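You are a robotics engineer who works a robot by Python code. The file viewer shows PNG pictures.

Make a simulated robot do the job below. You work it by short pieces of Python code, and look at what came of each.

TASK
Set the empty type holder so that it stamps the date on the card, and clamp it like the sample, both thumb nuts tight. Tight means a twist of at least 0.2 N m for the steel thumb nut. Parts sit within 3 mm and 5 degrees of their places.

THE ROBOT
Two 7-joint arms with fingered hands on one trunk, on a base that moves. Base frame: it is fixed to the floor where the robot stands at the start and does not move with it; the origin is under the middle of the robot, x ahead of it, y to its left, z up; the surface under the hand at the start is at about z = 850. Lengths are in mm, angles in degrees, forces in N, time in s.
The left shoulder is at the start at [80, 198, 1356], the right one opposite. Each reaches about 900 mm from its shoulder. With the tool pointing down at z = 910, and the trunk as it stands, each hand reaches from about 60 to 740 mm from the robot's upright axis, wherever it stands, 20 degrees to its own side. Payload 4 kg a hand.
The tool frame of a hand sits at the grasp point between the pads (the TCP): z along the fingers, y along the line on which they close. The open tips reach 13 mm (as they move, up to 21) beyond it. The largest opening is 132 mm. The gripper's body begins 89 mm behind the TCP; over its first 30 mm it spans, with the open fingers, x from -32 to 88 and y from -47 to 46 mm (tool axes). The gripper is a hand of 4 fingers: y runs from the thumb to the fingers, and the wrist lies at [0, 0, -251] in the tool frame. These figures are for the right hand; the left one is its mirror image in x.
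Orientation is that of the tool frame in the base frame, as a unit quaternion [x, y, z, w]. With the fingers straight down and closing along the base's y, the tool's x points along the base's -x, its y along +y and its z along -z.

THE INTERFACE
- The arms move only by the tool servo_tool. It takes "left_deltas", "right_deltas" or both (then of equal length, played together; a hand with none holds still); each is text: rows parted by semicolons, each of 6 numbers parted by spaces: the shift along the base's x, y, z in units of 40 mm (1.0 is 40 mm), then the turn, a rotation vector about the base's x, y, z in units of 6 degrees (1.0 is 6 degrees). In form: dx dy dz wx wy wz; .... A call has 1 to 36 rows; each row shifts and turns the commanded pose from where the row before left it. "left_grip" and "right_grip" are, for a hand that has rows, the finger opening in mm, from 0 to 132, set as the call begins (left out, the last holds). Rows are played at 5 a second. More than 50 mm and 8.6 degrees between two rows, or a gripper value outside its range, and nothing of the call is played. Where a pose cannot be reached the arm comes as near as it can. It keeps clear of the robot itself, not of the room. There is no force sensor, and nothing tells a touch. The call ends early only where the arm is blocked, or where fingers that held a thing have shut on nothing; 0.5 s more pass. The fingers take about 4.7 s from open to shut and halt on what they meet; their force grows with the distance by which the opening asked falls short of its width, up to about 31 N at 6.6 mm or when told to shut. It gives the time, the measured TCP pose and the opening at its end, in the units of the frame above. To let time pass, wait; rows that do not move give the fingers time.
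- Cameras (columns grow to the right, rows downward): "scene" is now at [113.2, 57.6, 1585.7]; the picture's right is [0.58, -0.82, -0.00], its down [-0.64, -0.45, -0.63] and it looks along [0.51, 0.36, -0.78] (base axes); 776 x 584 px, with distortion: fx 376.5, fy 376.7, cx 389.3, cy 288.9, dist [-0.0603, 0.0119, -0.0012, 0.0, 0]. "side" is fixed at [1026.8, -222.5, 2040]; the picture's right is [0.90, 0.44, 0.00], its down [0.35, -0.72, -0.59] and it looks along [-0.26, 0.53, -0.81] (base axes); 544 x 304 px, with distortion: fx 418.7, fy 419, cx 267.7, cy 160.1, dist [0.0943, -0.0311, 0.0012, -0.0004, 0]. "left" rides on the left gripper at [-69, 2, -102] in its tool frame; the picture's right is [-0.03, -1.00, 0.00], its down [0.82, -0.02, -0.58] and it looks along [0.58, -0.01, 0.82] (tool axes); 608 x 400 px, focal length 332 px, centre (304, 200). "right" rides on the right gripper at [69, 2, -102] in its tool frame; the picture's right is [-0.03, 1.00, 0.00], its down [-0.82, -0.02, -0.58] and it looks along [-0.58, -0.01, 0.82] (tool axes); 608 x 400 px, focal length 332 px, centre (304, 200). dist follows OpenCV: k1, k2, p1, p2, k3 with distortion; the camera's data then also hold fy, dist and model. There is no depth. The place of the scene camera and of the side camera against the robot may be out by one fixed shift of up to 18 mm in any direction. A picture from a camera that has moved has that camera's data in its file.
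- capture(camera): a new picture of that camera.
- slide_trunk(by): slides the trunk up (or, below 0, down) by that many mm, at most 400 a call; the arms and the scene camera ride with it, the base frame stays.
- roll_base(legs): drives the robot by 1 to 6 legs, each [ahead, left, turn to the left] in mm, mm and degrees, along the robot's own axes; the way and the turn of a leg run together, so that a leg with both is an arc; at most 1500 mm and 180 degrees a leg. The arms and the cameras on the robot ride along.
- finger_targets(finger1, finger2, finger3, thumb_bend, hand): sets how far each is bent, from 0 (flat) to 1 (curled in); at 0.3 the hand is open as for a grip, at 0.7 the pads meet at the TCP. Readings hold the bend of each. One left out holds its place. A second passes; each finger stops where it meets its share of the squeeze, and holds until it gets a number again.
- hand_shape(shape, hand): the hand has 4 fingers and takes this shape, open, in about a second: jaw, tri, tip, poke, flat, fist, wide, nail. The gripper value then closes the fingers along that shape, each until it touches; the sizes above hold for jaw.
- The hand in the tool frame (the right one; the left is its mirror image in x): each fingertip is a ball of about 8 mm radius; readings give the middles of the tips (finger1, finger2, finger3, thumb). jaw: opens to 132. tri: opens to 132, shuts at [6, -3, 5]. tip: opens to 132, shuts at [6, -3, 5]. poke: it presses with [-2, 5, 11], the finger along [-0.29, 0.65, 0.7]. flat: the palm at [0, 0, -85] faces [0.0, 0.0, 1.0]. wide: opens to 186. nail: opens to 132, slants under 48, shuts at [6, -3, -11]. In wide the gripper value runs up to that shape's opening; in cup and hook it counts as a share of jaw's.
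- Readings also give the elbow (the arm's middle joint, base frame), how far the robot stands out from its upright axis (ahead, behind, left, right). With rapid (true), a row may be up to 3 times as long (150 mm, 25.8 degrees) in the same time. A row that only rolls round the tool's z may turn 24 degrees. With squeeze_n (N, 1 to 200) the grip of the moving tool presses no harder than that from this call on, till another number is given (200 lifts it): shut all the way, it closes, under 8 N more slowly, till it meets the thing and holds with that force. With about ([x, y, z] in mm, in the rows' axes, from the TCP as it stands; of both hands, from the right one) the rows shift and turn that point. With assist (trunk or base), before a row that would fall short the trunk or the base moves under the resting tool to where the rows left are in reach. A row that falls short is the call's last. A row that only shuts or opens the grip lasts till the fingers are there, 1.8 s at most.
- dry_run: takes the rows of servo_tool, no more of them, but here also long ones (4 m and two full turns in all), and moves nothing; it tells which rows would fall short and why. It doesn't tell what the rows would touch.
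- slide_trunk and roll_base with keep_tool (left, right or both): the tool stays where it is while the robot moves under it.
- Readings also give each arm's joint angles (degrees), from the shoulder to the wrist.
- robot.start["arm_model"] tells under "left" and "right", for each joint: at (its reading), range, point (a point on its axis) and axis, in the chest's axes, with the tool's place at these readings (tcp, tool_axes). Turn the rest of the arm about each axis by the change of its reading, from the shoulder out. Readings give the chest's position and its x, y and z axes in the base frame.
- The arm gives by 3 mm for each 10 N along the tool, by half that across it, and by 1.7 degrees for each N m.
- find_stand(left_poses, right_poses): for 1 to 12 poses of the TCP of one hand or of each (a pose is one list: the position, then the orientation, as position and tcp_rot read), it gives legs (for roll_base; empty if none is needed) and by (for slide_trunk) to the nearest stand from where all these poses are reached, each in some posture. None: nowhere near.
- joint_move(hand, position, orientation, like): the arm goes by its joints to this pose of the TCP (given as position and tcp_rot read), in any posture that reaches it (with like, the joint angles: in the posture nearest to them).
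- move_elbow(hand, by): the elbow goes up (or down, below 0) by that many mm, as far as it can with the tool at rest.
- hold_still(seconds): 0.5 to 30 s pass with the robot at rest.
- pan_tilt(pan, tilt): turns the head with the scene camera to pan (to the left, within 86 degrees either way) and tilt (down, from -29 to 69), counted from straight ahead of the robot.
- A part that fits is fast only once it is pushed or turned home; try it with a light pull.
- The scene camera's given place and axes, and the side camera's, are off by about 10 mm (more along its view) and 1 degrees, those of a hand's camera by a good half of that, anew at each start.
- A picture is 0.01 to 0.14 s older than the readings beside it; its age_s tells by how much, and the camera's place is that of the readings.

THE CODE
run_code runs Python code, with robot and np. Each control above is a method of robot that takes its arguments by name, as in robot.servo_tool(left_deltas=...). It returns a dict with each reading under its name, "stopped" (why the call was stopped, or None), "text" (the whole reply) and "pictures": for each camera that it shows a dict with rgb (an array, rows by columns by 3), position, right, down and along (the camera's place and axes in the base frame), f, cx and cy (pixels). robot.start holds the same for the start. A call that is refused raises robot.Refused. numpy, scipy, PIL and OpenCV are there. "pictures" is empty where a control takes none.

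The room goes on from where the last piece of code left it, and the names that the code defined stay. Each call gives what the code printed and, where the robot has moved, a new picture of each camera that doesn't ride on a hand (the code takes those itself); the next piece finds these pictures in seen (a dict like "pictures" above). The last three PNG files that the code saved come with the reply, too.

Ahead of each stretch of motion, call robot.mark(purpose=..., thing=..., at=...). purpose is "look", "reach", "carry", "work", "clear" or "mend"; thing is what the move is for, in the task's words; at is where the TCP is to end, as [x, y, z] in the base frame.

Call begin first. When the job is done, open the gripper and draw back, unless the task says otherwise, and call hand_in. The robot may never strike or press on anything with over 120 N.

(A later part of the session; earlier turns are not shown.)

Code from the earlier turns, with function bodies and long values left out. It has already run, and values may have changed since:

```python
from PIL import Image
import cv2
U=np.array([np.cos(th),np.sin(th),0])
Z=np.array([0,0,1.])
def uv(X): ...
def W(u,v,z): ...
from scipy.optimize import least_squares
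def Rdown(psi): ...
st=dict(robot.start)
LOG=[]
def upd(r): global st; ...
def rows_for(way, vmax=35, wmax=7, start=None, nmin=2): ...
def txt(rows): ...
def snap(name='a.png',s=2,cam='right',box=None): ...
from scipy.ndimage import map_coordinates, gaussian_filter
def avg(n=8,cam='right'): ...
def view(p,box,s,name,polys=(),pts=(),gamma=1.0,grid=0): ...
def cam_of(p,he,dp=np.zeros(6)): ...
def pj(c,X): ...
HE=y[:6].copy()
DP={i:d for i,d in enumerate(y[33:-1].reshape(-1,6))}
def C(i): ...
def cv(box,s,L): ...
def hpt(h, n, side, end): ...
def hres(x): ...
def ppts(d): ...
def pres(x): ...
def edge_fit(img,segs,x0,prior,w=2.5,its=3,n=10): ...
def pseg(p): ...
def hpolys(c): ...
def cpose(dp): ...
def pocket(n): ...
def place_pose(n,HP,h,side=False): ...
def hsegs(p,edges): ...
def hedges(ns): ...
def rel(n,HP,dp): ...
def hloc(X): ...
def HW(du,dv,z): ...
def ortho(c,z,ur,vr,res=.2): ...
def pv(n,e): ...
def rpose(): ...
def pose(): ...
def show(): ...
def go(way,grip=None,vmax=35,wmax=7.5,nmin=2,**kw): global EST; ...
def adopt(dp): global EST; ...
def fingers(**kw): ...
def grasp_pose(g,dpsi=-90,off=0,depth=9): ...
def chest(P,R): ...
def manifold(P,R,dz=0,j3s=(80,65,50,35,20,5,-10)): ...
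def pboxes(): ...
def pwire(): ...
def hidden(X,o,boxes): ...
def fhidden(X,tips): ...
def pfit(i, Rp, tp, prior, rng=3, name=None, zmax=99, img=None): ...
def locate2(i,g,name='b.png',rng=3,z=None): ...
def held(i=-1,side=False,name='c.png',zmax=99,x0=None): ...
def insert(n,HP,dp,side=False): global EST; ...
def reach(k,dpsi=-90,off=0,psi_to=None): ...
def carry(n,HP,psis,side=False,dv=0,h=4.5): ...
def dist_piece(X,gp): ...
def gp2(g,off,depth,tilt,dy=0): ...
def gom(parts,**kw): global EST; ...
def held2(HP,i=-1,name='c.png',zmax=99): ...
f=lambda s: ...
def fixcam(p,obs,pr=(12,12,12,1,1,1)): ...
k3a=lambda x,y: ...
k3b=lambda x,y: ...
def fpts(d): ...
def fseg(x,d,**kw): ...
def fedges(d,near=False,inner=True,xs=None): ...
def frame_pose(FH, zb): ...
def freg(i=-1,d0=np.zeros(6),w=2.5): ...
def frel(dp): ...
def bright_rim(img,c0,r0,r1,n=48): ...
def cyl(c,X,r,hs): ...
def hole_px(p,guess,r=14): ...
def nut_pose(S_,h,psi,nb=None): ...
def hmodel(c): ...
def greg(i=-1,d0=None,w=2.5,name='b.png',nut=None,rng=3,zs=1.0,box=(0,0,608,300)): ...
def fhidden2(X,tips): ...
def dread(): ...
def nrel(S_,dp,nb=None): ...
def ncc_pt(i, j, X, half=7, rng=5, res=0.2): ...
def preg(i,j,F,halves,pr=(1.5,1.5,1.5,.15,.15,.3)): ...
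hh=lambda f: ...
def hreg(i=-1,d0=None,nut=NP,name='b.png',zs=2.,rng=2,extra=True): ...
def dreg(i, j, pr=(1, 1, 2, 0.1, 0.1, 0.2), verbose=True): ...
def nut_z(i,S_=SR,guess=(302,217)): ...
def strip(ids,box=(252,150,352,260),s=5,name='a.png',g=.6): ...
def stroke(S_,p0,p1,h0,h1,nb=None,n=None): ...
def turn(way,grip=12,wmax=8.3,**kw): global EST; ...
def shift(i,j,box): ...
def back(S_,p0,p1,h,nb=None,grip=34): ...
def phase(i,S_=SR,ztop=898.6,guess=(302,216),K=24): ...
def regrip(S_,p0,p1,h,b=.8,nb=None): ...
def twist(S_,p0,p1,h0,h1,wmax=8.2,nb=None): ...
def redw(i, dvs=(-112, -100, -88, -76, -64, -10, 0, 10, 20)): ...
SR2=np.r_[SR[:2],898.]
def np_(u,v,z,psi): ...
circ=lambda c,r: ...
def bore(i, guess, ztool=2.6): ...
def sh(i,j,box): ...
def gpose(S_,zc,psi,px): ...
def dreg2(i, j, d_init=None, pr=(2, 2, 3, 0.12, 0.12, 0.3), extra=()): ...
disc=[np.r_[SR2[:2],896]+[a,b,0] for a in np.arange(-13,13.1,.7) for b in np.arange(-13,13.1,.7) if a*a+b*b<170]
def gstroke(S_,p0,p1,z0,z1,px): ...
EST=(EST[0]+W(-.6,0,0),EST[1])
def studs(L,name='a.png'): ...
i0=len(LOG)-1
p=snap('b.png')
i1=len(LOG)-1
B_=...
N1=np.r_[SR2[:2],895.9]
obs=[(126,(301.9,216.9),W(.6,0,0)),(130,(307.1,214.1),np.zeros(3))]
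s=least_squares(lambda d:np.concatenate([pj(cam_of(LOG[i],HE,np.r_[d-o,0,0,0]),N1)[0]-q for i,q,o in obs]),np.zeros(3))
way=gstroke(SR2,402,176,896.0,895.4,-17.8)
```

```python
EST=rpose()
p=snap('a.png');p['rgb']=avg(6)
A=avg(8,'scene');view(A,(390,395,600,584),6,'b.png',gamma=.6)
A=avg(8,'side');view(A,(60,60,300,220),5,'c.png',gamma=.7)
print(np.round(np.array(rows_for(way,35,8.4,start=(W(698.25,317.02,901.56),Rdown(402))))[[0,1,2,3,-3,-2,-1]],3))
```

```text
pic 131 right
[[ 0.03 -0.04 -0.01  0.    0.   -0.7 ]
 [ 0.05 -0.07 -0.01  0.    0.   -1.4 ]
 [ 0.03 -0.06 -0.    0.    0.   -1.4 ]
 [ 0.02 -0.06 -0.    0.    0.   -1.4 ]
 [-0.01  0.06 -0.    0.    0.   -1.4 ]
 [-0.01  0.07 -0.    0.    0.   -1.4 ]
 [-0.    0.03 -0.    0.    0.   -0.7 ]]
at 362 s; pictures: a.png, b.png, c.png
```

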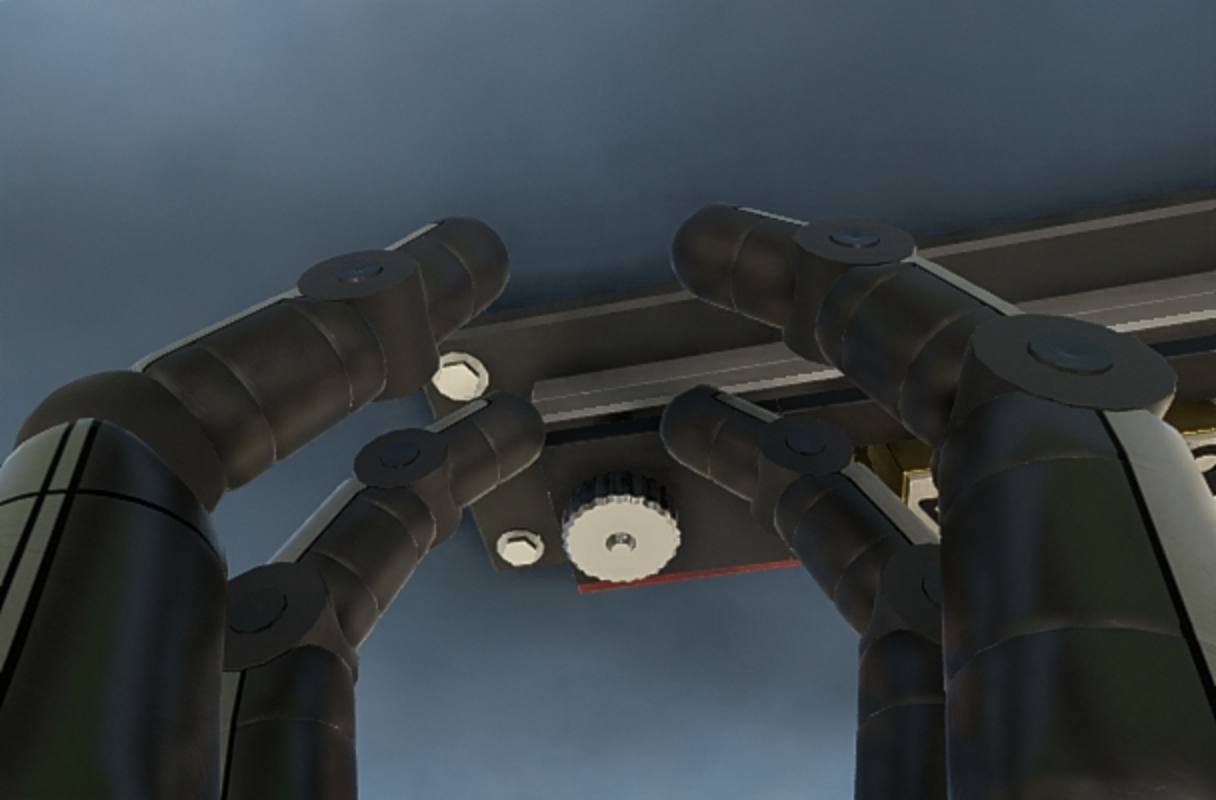

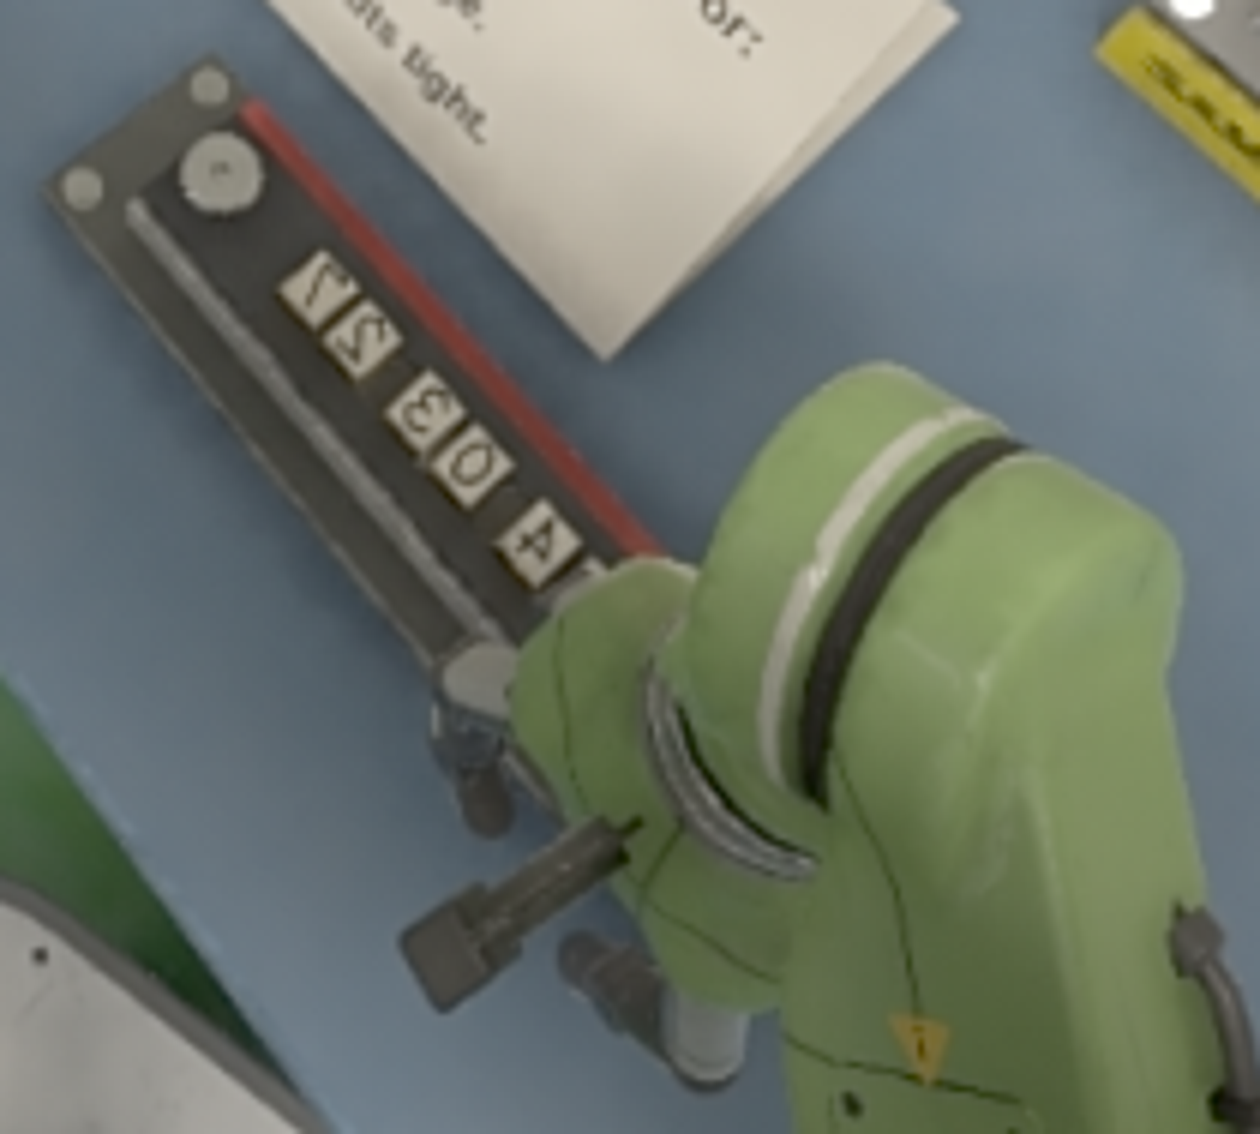

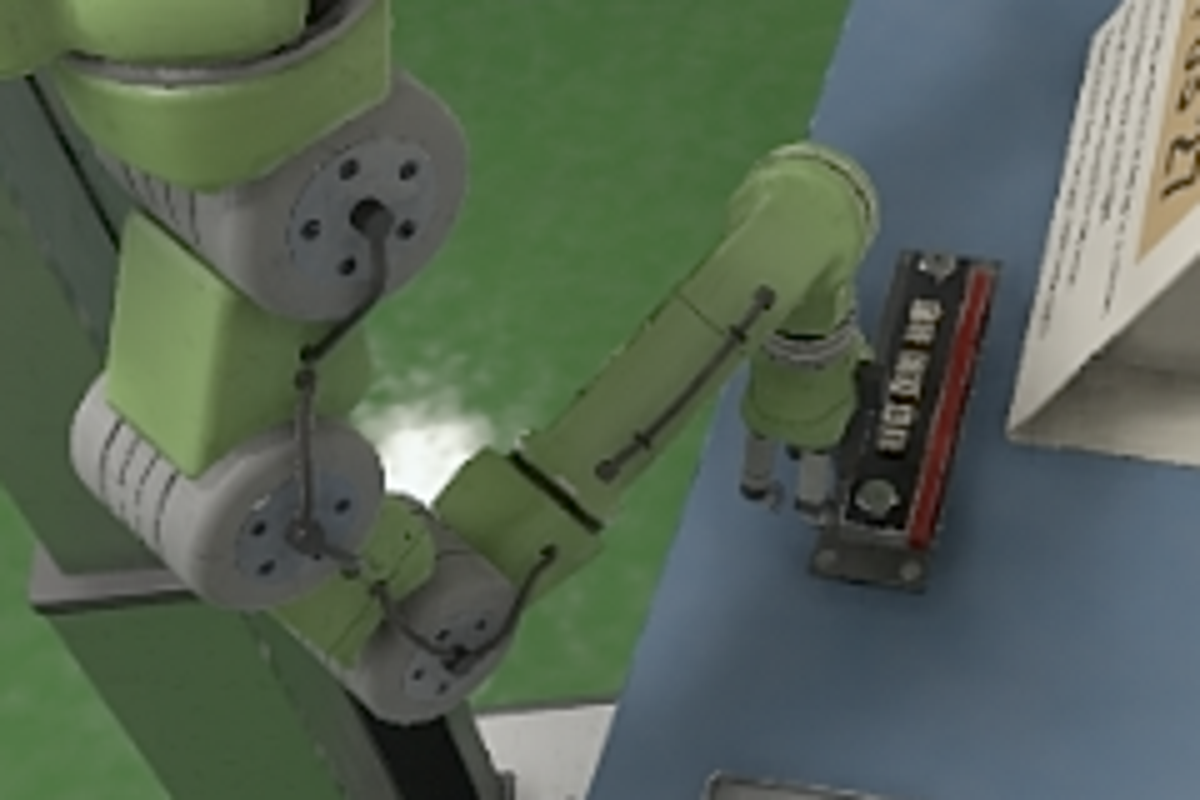

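```python
p=LOG[131]
print('nut px by reading',pj(C(131),N1))
s=least_squares(lambda d:np.r_[(pj(cam_of(p,HE,np.r_[d,0,0,0]),N1)[0]-[310.2,271.0])/.3,d/1.0],np.zeros(3));print(uv(s.x))
DP[131]=np.r_[s.x,0,0,0]
for t_ in st['right_fingertips']: print(hloc(EST[0]+s.x+EST[1]@np.array(t_))-[0,-104.6,0])
c=C(131)
fr=[HW(a,b,885.9+(b+104.6)*.025) for a,b in((-21.7,-118.5),(21.7,-118.5),(21.7,0),(-21.7,0))]
view(p,(200,150,480,320),5,'a.png',gamma=.55,polys=[pj(c,np.array(fr))]+cyl(c,N1,12.5,[1.3]))
print(robot.start['arm_model']['right'])
```

```text
nut px by reading [[311.68 268.49]]
[-0.64  0.77 -0.72]
[-61.65  26.75 896.04]
[-25.85  20.28 892.7 ]
[-32.55 -18.46 892.99]
[-67.87 -14.99 895.05]
{'at': [-21.27, 53.61, 31.34, 32.5, 108.27, 161.22, 39.55], 'range': [[-107.0, 107.0], [-66.0, 124.0], [-26.0, 95.0], [2.0, 147.0], [-164.0, 164.0], [-164.0, 164.0], [-172.0, 172.0]], 'point': [[76.5, -199.1, 100.2], [76.7, -199.0, 0.1], [203.0, -149.8, -99.2], [361.8, -88.0, -77.6], [457.9, -50.6, -64.3], [629.3, 16.1, 31.9], [629.6, 16.2, -38.1]], 'axis': [[0.0024, 0.0011, -1.0], [0.3627, -0.9319, -0.0001], [0.3627, -0.9319, -0.0001], [0.3627, -0.9319, -0.0001], [0.8258, 0.3214, 0.4634], [0.6696, 0.552, -0.4969], [0.0039, 0.0012, -1.0]], 'slides': [False, False, False, False, False, False, False], 'tcp': [630.3, 16.4, -219.5], 'tool_axes': [[-1.0, 0.0001, -0.0039], [0.0001, 1.0, 0.0012], [0.0039, 0.0012, -1.0]]}
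at 362 s; pictures: a.png
```

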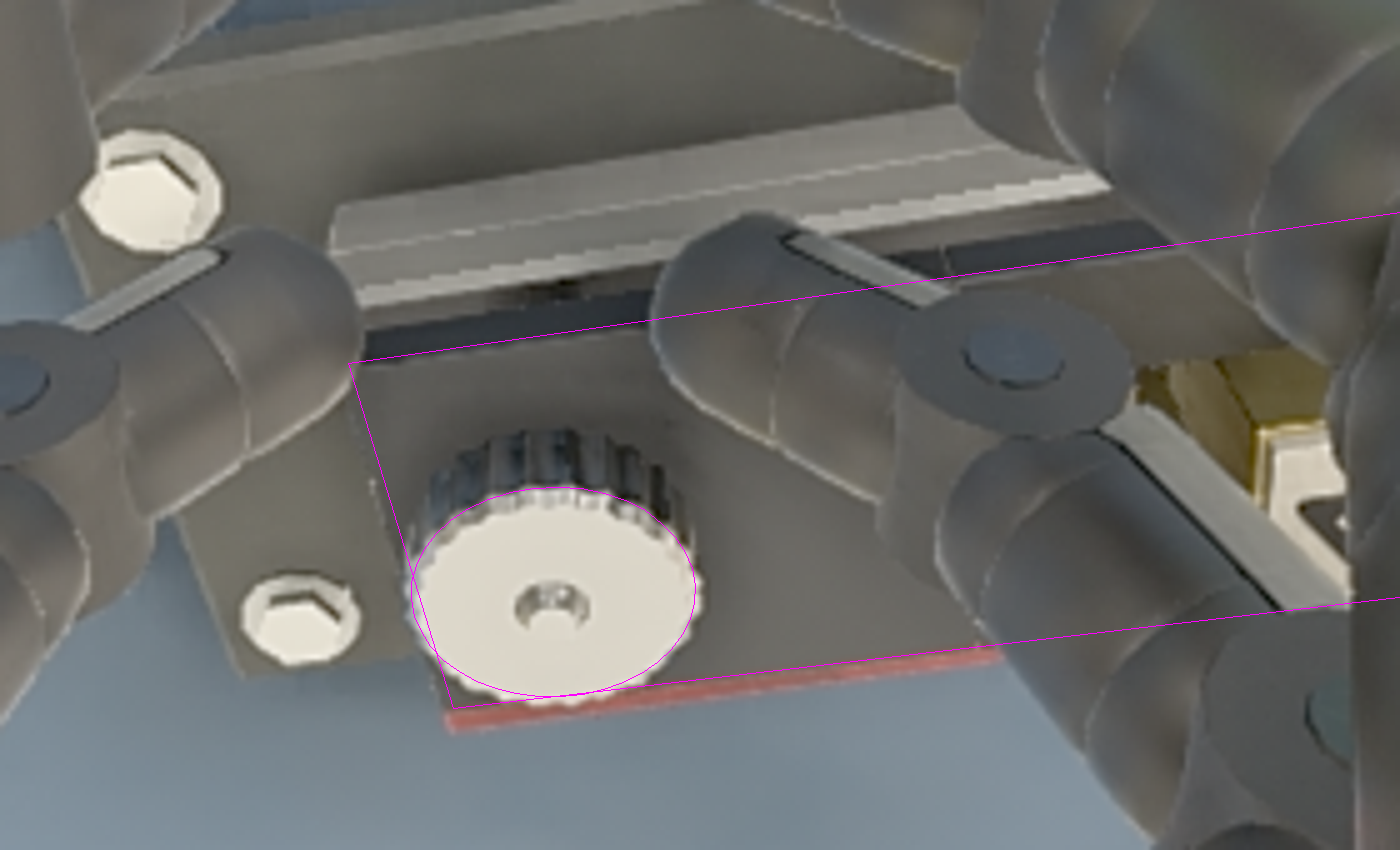

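```python
adopt(DP[131]);P0,R0_=pose()
e=gpose(SR2,903,178,-17.8)
robot.mark(purpose='mend',thing='first thumb nut',at=[float(x) for x in gpose(SR2,895.2,178,-17.8)[0]])
gom([([(P0+5*Z-U,R0_)],4,3),([(P0+11*Z+10*U,Rdown(184)),(e[0]+3*Z-5*U,e[1]),e],8,3)],right_grip=38)
p=snap('b.png');p['rgb']=avg(6);ib=len(LOG)-1
d=dreg2(126,ib,d_init=np.zeros(6),pr=(2,2,2,.3,.3,.4),extra=disc)
view(p,(252,150,352,250),9,'a.png',gamma=.55,polys=cyl(C(ib),SR2,12.5,[3.4])+cyl(C(ib),SR2,2.1,[0]),pts=pj(cam_of(p,HE,np.zeros(6)),N1))
```

```text
t 364.7 uv [667.9  313.37 907.7 ] read-est [ 2.07 -0.16 -0.3 ] [-0.46 -0.22 -0.06] psi 177.9 q [-38.5, -25.3, 31.2, 105.3, 121.6, 145.4, 104.8]
  tips [[17.9, 27.1, 4.6], [-17.8, 27.8, 6.3], [-17.6, -27.7, 5.2], [18.3, -26.8, 6.2]]
pic 132 right
126 132 n 2814 dp [ 3.    0.63 -0.77] [-0.06 -0.37  0.29] change [ 3.    0.63 -0.77] [-0.06 -0.37  0.29] rms 0.32
at 365 s; pictures: scene, side, b.png, a.png
```

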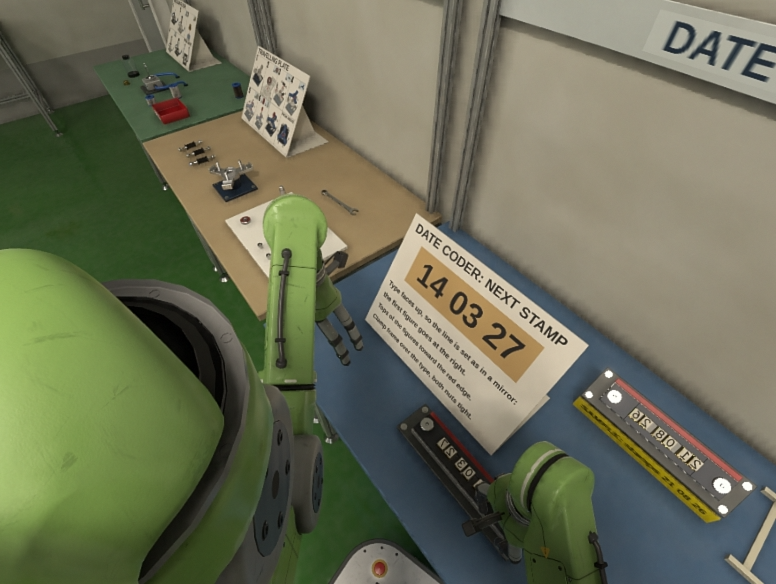

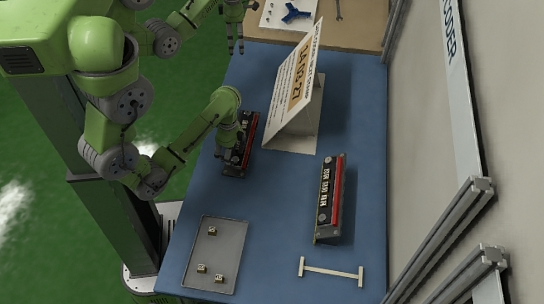

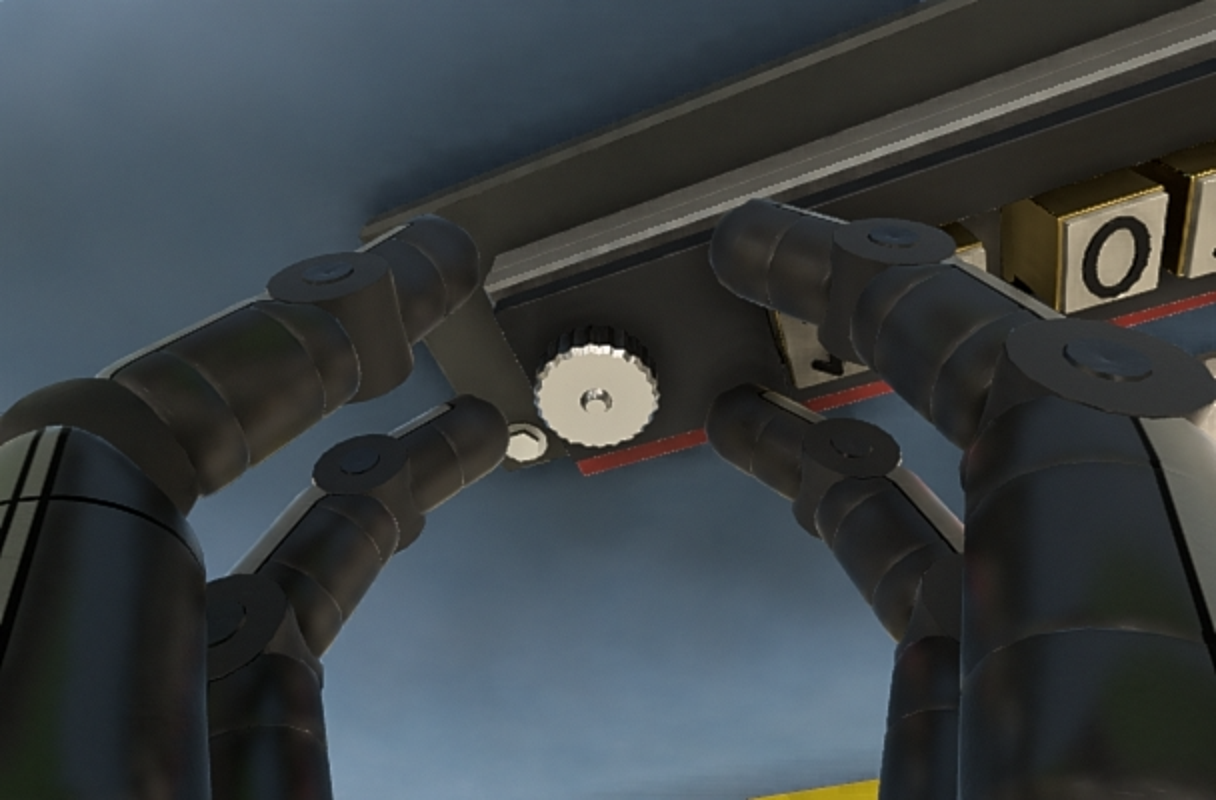

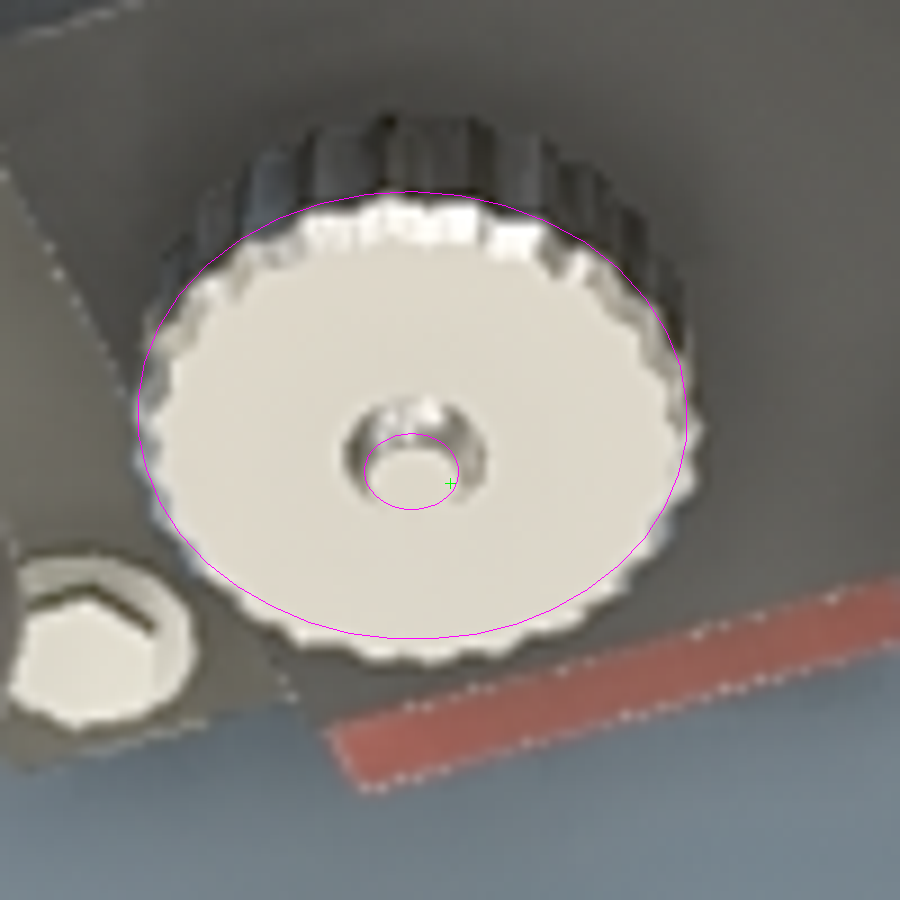

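```python
adopt(DP[132]+np.r_[W(-.4,0,-.3),0,0,0])
a=gpose(SR2,900,181,-17.8);b=gpose(SR2,895.2,182,-17.8)
robot.mark(purpose='mend',thing='first thumb nut',at=[float(x) for x in b[0]])
go([a,b],vmax=4);p=snap(None);p['rgb']=avg(4);i0=len(LOG)-1
fingers(finger2=.72,finger3=.72);p=snap(None);p['rgb']=avg(4);i1=len(LOG)-1
ok_=min(st['right_fingertips'][1][2],st['right_fingertips'][2][2])>5.5
if ok_:
    fingers(finger2=1.,finger3=1.)
p=snap('b.png');p['rgb']=avg(4);i2=len(LOG)-1
for i in(i0,i1,i2): phase(i,ztop=895.9,guess=(301.5,214))
strip((i0,i1,i2),box=(170,150,440,330),s=2,g=.55)
```

```text
t 366.6 uv [664.64 313.27 900.2 ] read-est [-0.84  0.93  0.  ] [-0.34 -0.35 -0.51] psi 181.5 q [-39.0, -25.4, 29.8, 105.7, 123.5, 142.9, 103.7]
  tips [[17.9, 27.1, 4.6], [-18.1, 25.1, 4.0], [-17.6, -27.7, 5.2], [18.3, -26.8, 6.2]]
pic 133 right
t 367.6 uv [663.9  313.59 901.4 ] read-est [-1.58  1.25  1.2 ] [-0.34 -0.24 -0.51] psi 181.5 q [-39.0, -25.5, 29.9, 105.8, 123.4, 142.9, 103.7]
  tips [[17.9, 27.1, 4.6], [-17.8, 17.6, 6.7], [-18.2, -18.9, 6.9], [18.3, -26.8, 6.2]]
pic 134 right
t 368.5 uv [663.77 313.84 901.2 ] read-est [-1.72  1.5   1.  ] [-0.45 -0.47 -0.51] psi 181.5 q [-39.0, -25.5, 29.9, 105.8, 123.4, 142.9, 103.7]
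  tips [[17.9, 27.1, 4.6], [-18.8, 17.0, 7.1], [-18.2, -18.9, 6.9], [18.3, -26.8, 6.2]]
pic 135 right
133 psi 182.0 centre px [299.62 216.3 ] ['amp 0.7 phase 4.1', 'amp 8.4 phase 0.9']
134 psi 182.0 centre px [301.01 215.8 ] ['amp 1.1 phase 4.6', 'amp 7.5 phase 1.5']
135 psi 182.0 centre px [300.51 216.39] ['amp 1.7 phase 4.5', 'amp 6.3 phase 0.8']
at 369 s; pictures: scene, side, b.png, a.png
```

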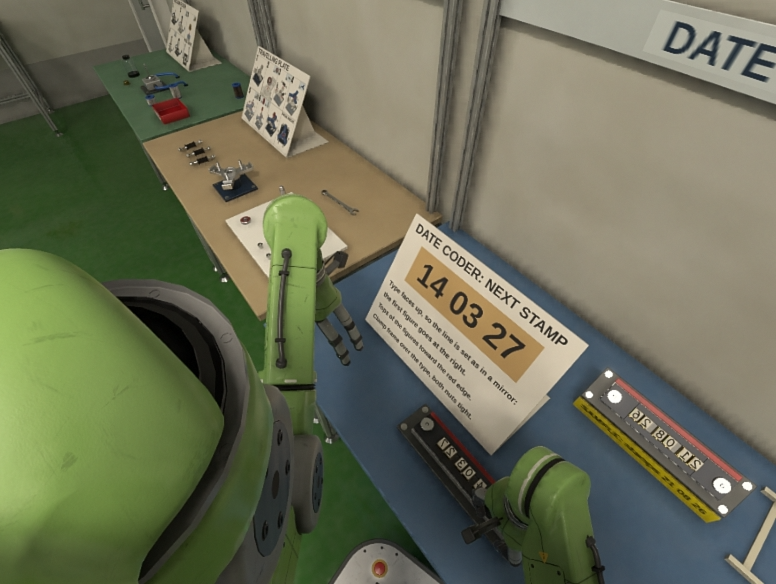

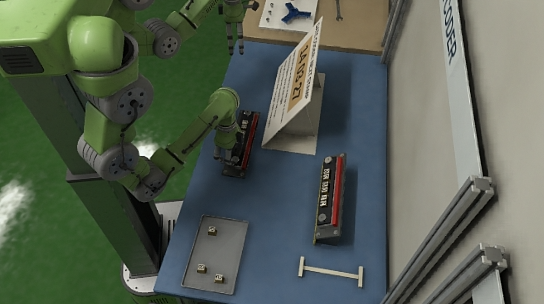

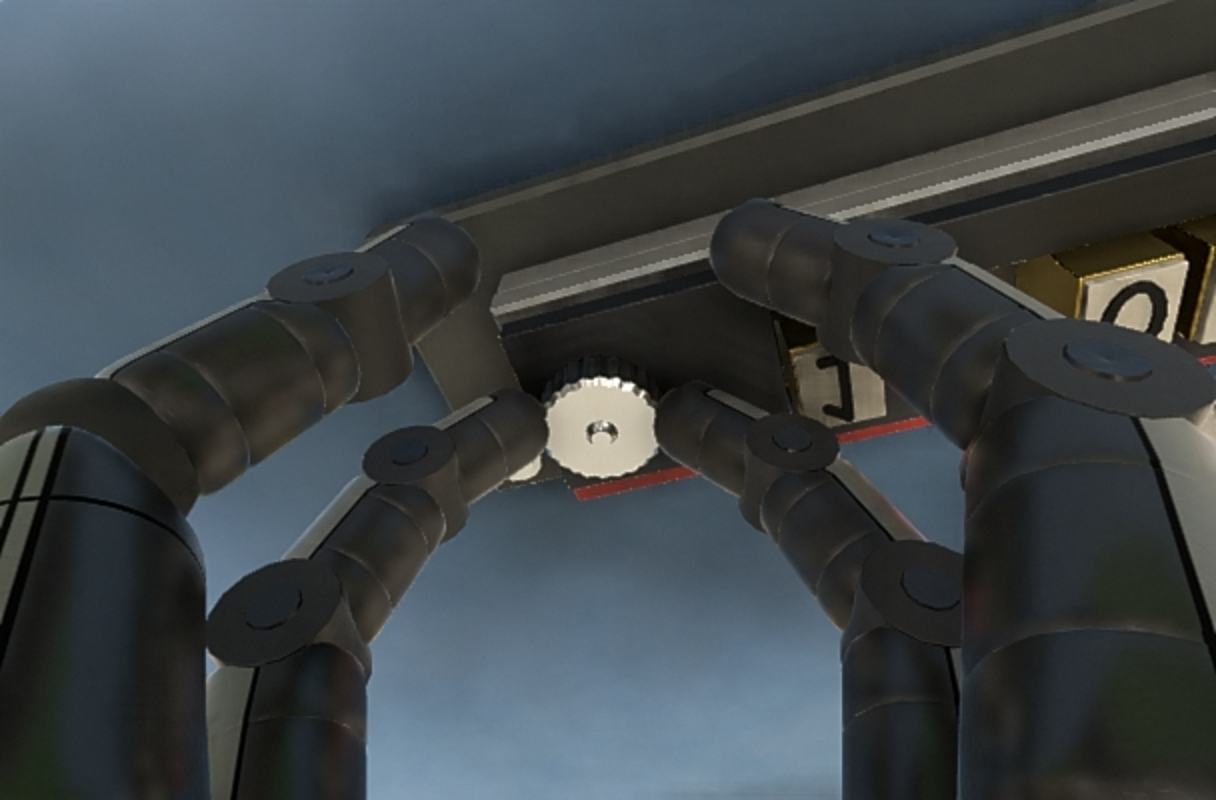

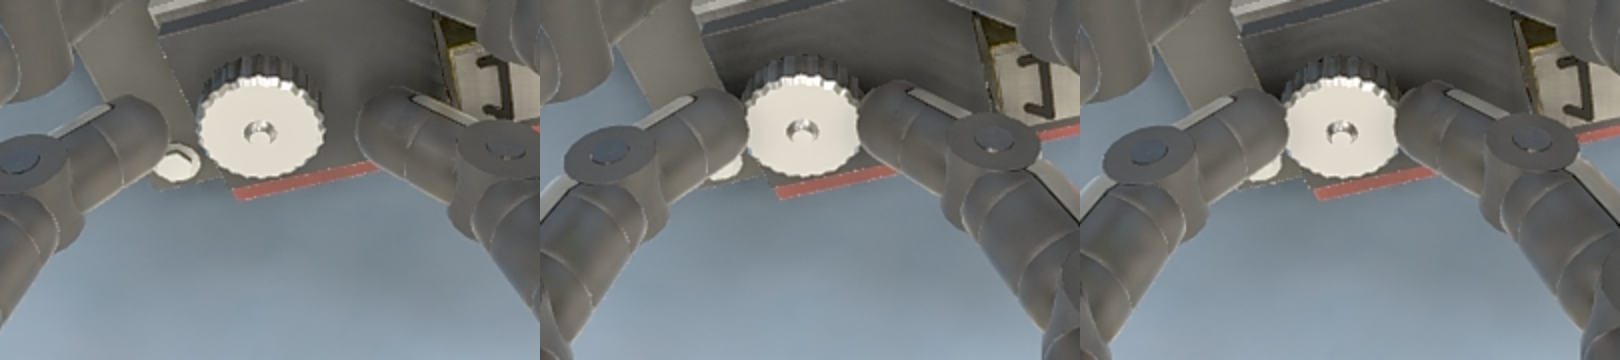

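```python
EST=(EST[0]+W(-.6,.4,0),EST[1])
way=gstroke(SR2,182,204.5,896.2,896.5,-17.8)
robot.mark(purpose='mend',thing='first thumb nut',at=[float(x) for x in way[-1][0]])
go(way,wmax=4);p=snap('b.png');p['rgb']=avg(4);ib=len(LOG)-1
phase(ib,ztop=895.9,guess=(301.5,215))
strip((135,ib),box=(230,150,380,260),s=6,g=.55)
```

```text
t 370.4 uv [664.54 305.7  901.2 ] read-est [-0.6  0.3 -0.3] [-0.14  0.09 -0.37] psi 204.1 q [-37.8, -28.6, 33.2, 105.0, 125.1, 141.2, 81.4]
  tips [[17.9, 27.1, 4.6], [-18.8, 17.0, 7.1], [-17.8, -17.1, 7.2], [18.3, -26.8, 6.2]]
pic 136 right
136 psi 204.5 centre px [300.45 215.2 ] ['amp 0.8 phase 2.0', 'amp 7.3 phase 1.4']
at 370 s; pictures: scene, side, b.png, a.png
```

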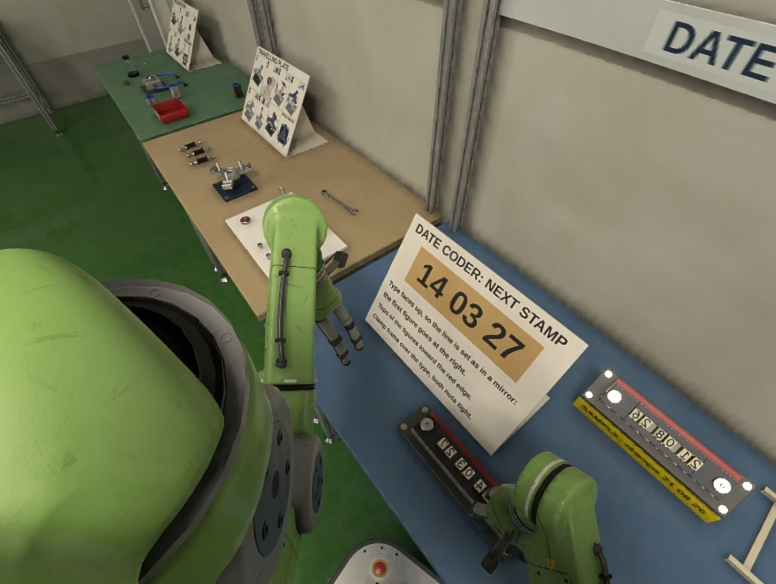

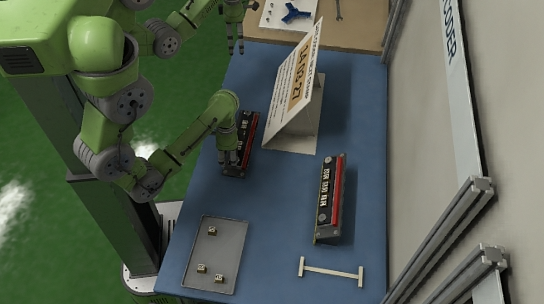

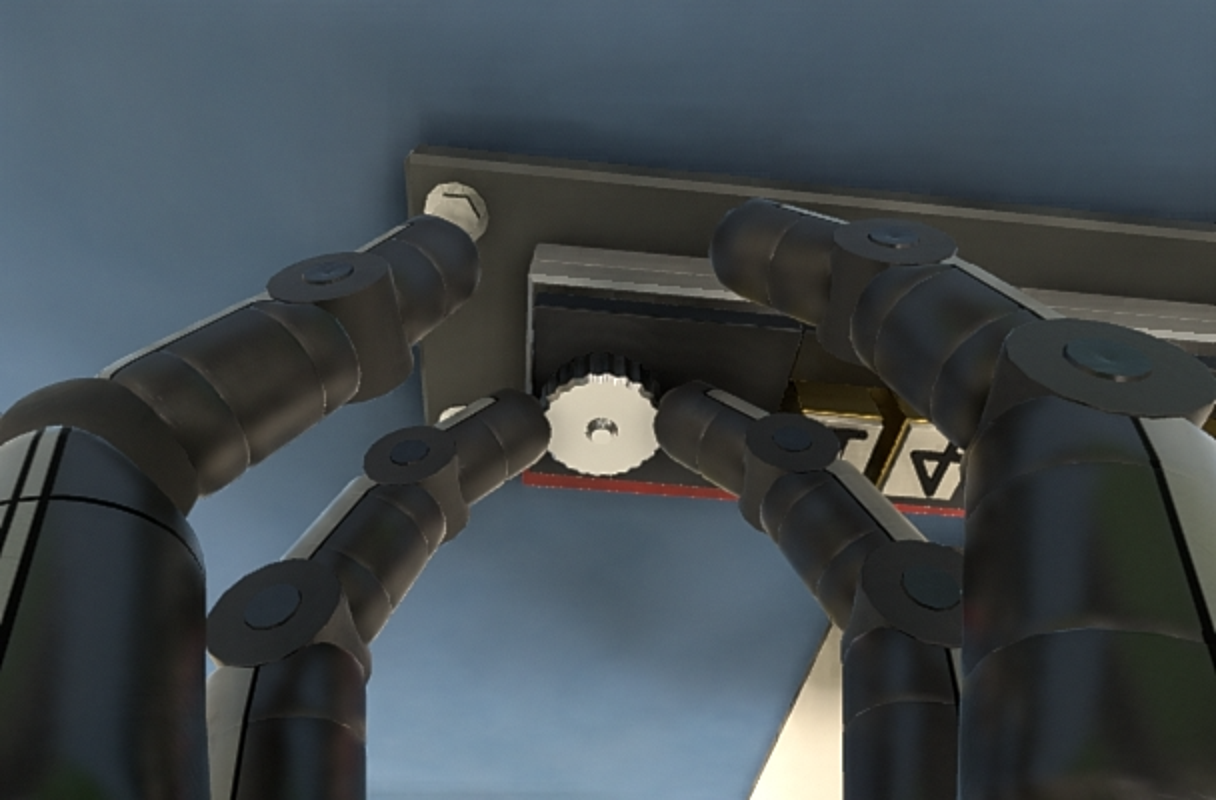

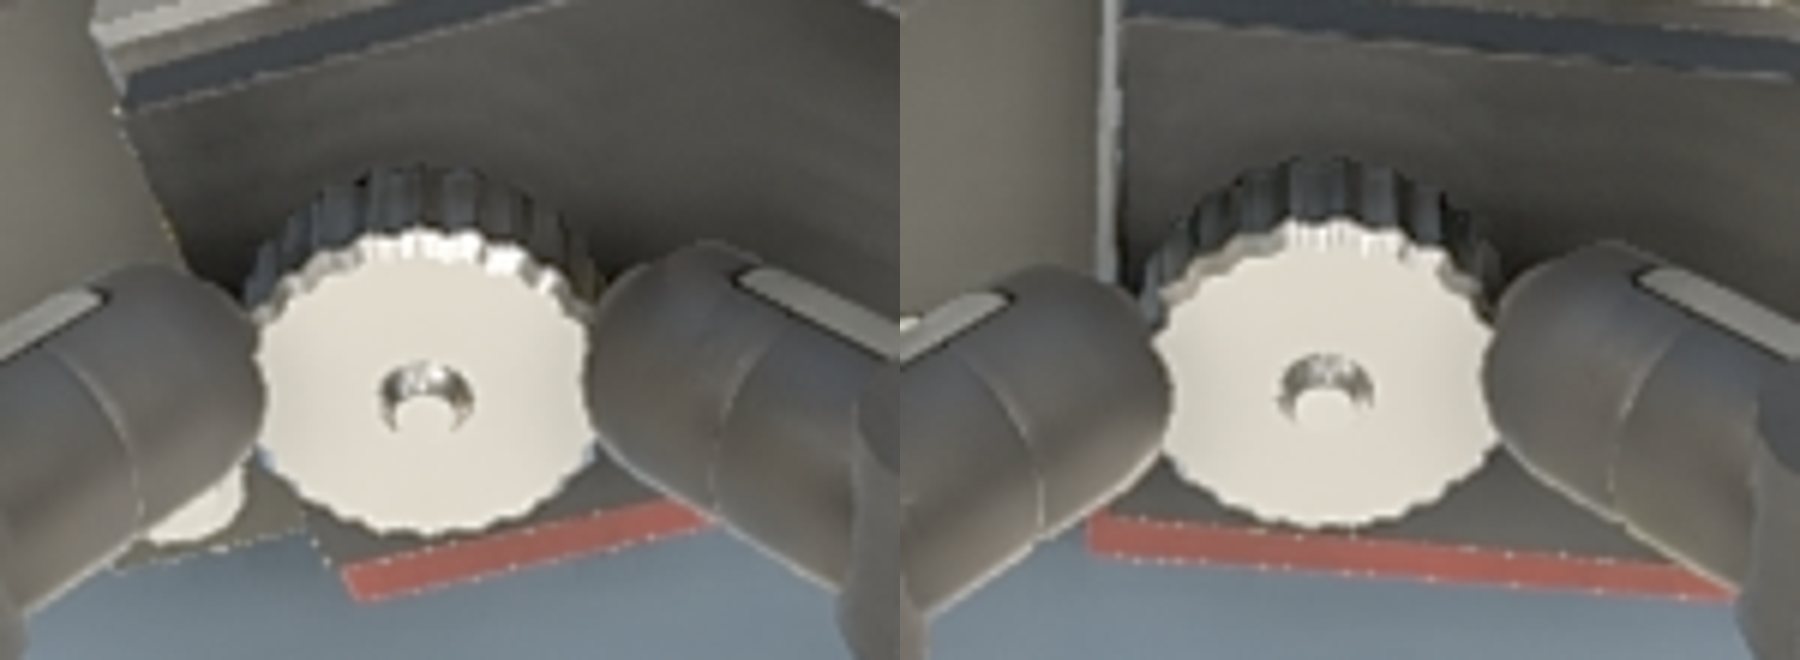

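```python
p=snap(None);p['rgb']=avg(10);i0=len(LOG)-1
robot.mark(purpose='clear',thing='first thumb nut',at=[float(x) for x in EST[0]])
r=upd(robot.servo_tool(right_deltas='0 0 0 0 0 0',right_grip=33));show();print(r['right_gripper_width'])
p=snap('b.png');p['rgb']=avg(10);i1=len(LOG)-1
def rigid(i,j,patches,pr=(3,3,3,1,1,1)):
    # small rigid motion of the hand between two pictures; patches: (box, height of its plane)
    c=cam_of(LOG[i],HE,np.zeros(6));X=[];Q=[]
    for (x0,y0,x1,y1),z in patches:
        xx,yy=np.meshgrid(np.arange(x0,x1),np.arange(y0,y1));q=np.c_[xx.ravel(),yy.ravel()].astype(float)
        d=c['along']+np.outer((q[:,0]-c['cx'])/c['f'],c['right'])+np.outer((q[:,1]-c['cy'])/c['f'],c['down'])
        if z=='card':
            n=U-.5*Z;t_=(W(755,0,850)-c['position'])@n/(d@n)
        else: t_=(z-c['position'][2])/d[:,2]
        X.append(c['position']+d*t_[:,None]);Q.append(q)
    X=np.vstack(X);Q=np.vstack(Q);d=np.zeros(6)
    for sg in(2,.8):
        g=[gaussian_filter(np.log(np.clip(LOG[k]['rgb'].astype(float)[...,0],0,None)+10),sg) for k in(i,j)];g=[a-gaussian_filter(a,2.5) for a in g]
        ref=map_coordinates(g[0],Q[:,::-1].T,order=1)
        rs=lambda y:np.r_[(map_coordinates(g[1],pj(cam_of(LOG[j],HE,y),X)[:,::-1].T,order=1)-ref)/.02,y/np.array(pr)]
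        s=least_squares(rs,d,loss='soft_l1',jac=lambda y:np.array([(rs(y+e*.02)-rs(y-e*.02))/.04 for e in np.eye(6)]).T);d=s.x
    print(i,j,'shift',uv(d[:3]),'turn',np.round(d[3:],3),'sd',np.sqrt(np.diag(np.linalg.inv(s.jac.T@s.jac))).round(3));return d
rigid(i0,i1,[((195,65,250,95),858),((250,70,600,100),858),((500,98,600,128),858),((255,115,340,150),876),((500,135,600,156),874),((282,180,322,242),895.9),((258,238,345,255),877.7),((370,330,415,396),851)])
```

```text
pic 137 right
t 371.5 uv [664.54 305.7  901.2 ] read-est [-0.6  0.3 -0.3] [-0.11 -0.02 -0.26] psi 204.2 q [-37.8, -28.7, 33.1, 105.0, 125.2, 141.1, 81.3]
  tips [[17.8, 24.8, 5.3], [-18.2, 19.4, 7.0], [-17.8, -21.1, 7.2], [18.4, -25.3, 5.9]]
27.3
pic 138 right
137 138 shift [ 0.06 -0.   -0.12] turn [0.07 0.04 0.22] sd [0.01 0.   0.01 0.   0.01 0.  ]
at 371 s; pictures: scene, side, b.png
```

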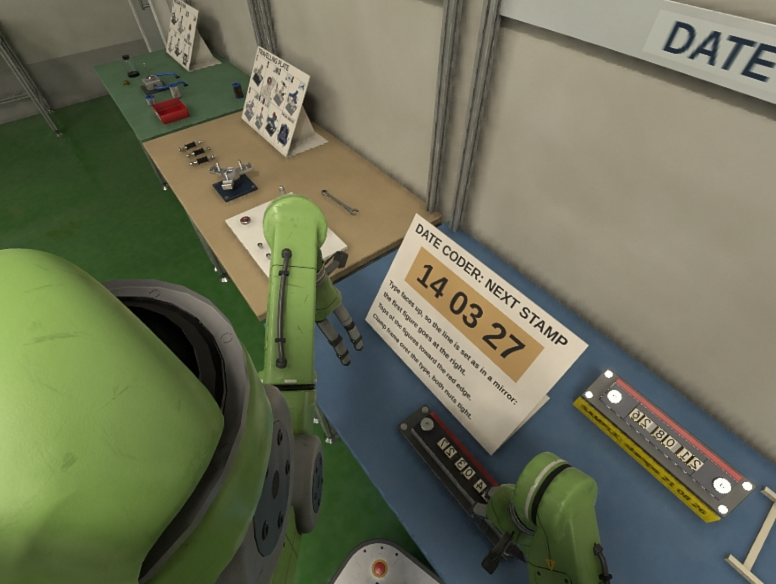

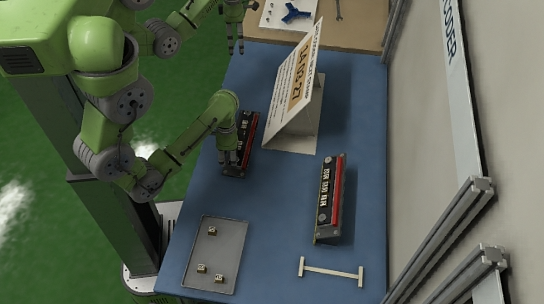

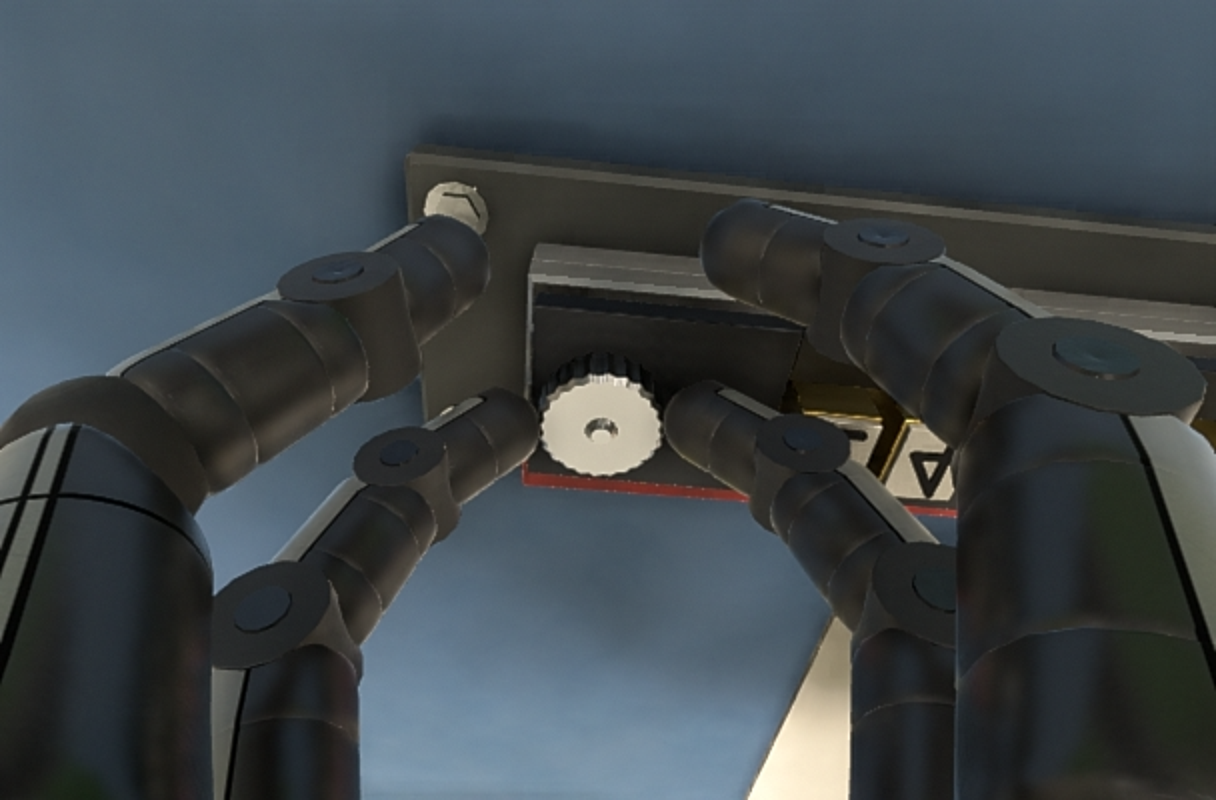

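```python
P0,R0_=pose();e=gpose(SR2,905,135,18.0)
robot.mark(purpose='mend',thing='first thumb nut',at=[float(x) for x in gpose(SR2,894.6,135,18.0)[0]])
rows=[np.zeros(6)+[0,0,.3/40,0,0,0],np.r_[0,0,2/40,0,0,0],np.r_[0,0,5/40,0,0,0]]+rows_for([(P0+13*Z,Rdown(200)),gpose(SR2,911,170,0),gpose(SR2,909,142,16),e],10,7.5,start=(P0+7.3*Z,R0_))
t=robot.dry_run(right_deltas=txt(rows))['text'];assert 'every row is in reach' in t,t
r=upd(robot.servo_tool(right_deltas=txt(rows),right_grip=38))
if not r.get('stopped'): EST=e
show();p=snap('b.png');p['rgb']=avg(6);ib=len(LOG)-1
view(p,(247,70,347,170),9,'a.png',gamma=.55,polys=cyl(C(ib),SR2,12.5,[3.4])+cyl(C(ib),SR2,2.1,[0]))
```

```text
t 375.3 uv [690.77 292.72 909.8 ] read-est [-0.68  0.47 -0.2 ] [-0.27  0.24 -0.13] psi 134.9 q [-31.4, -21.2, 23.2, 111.2, 118.4, 149.9, 137.4]
  tips [[17.9, 26.4, 5.3], [-18.2, 27.0, 5.2], [-18.4, -27.4, 6.0], [17.7, -26.8, 5.8]]
pic 139 right
at 375 s; pictures: scene, side, b.png, a.png
```

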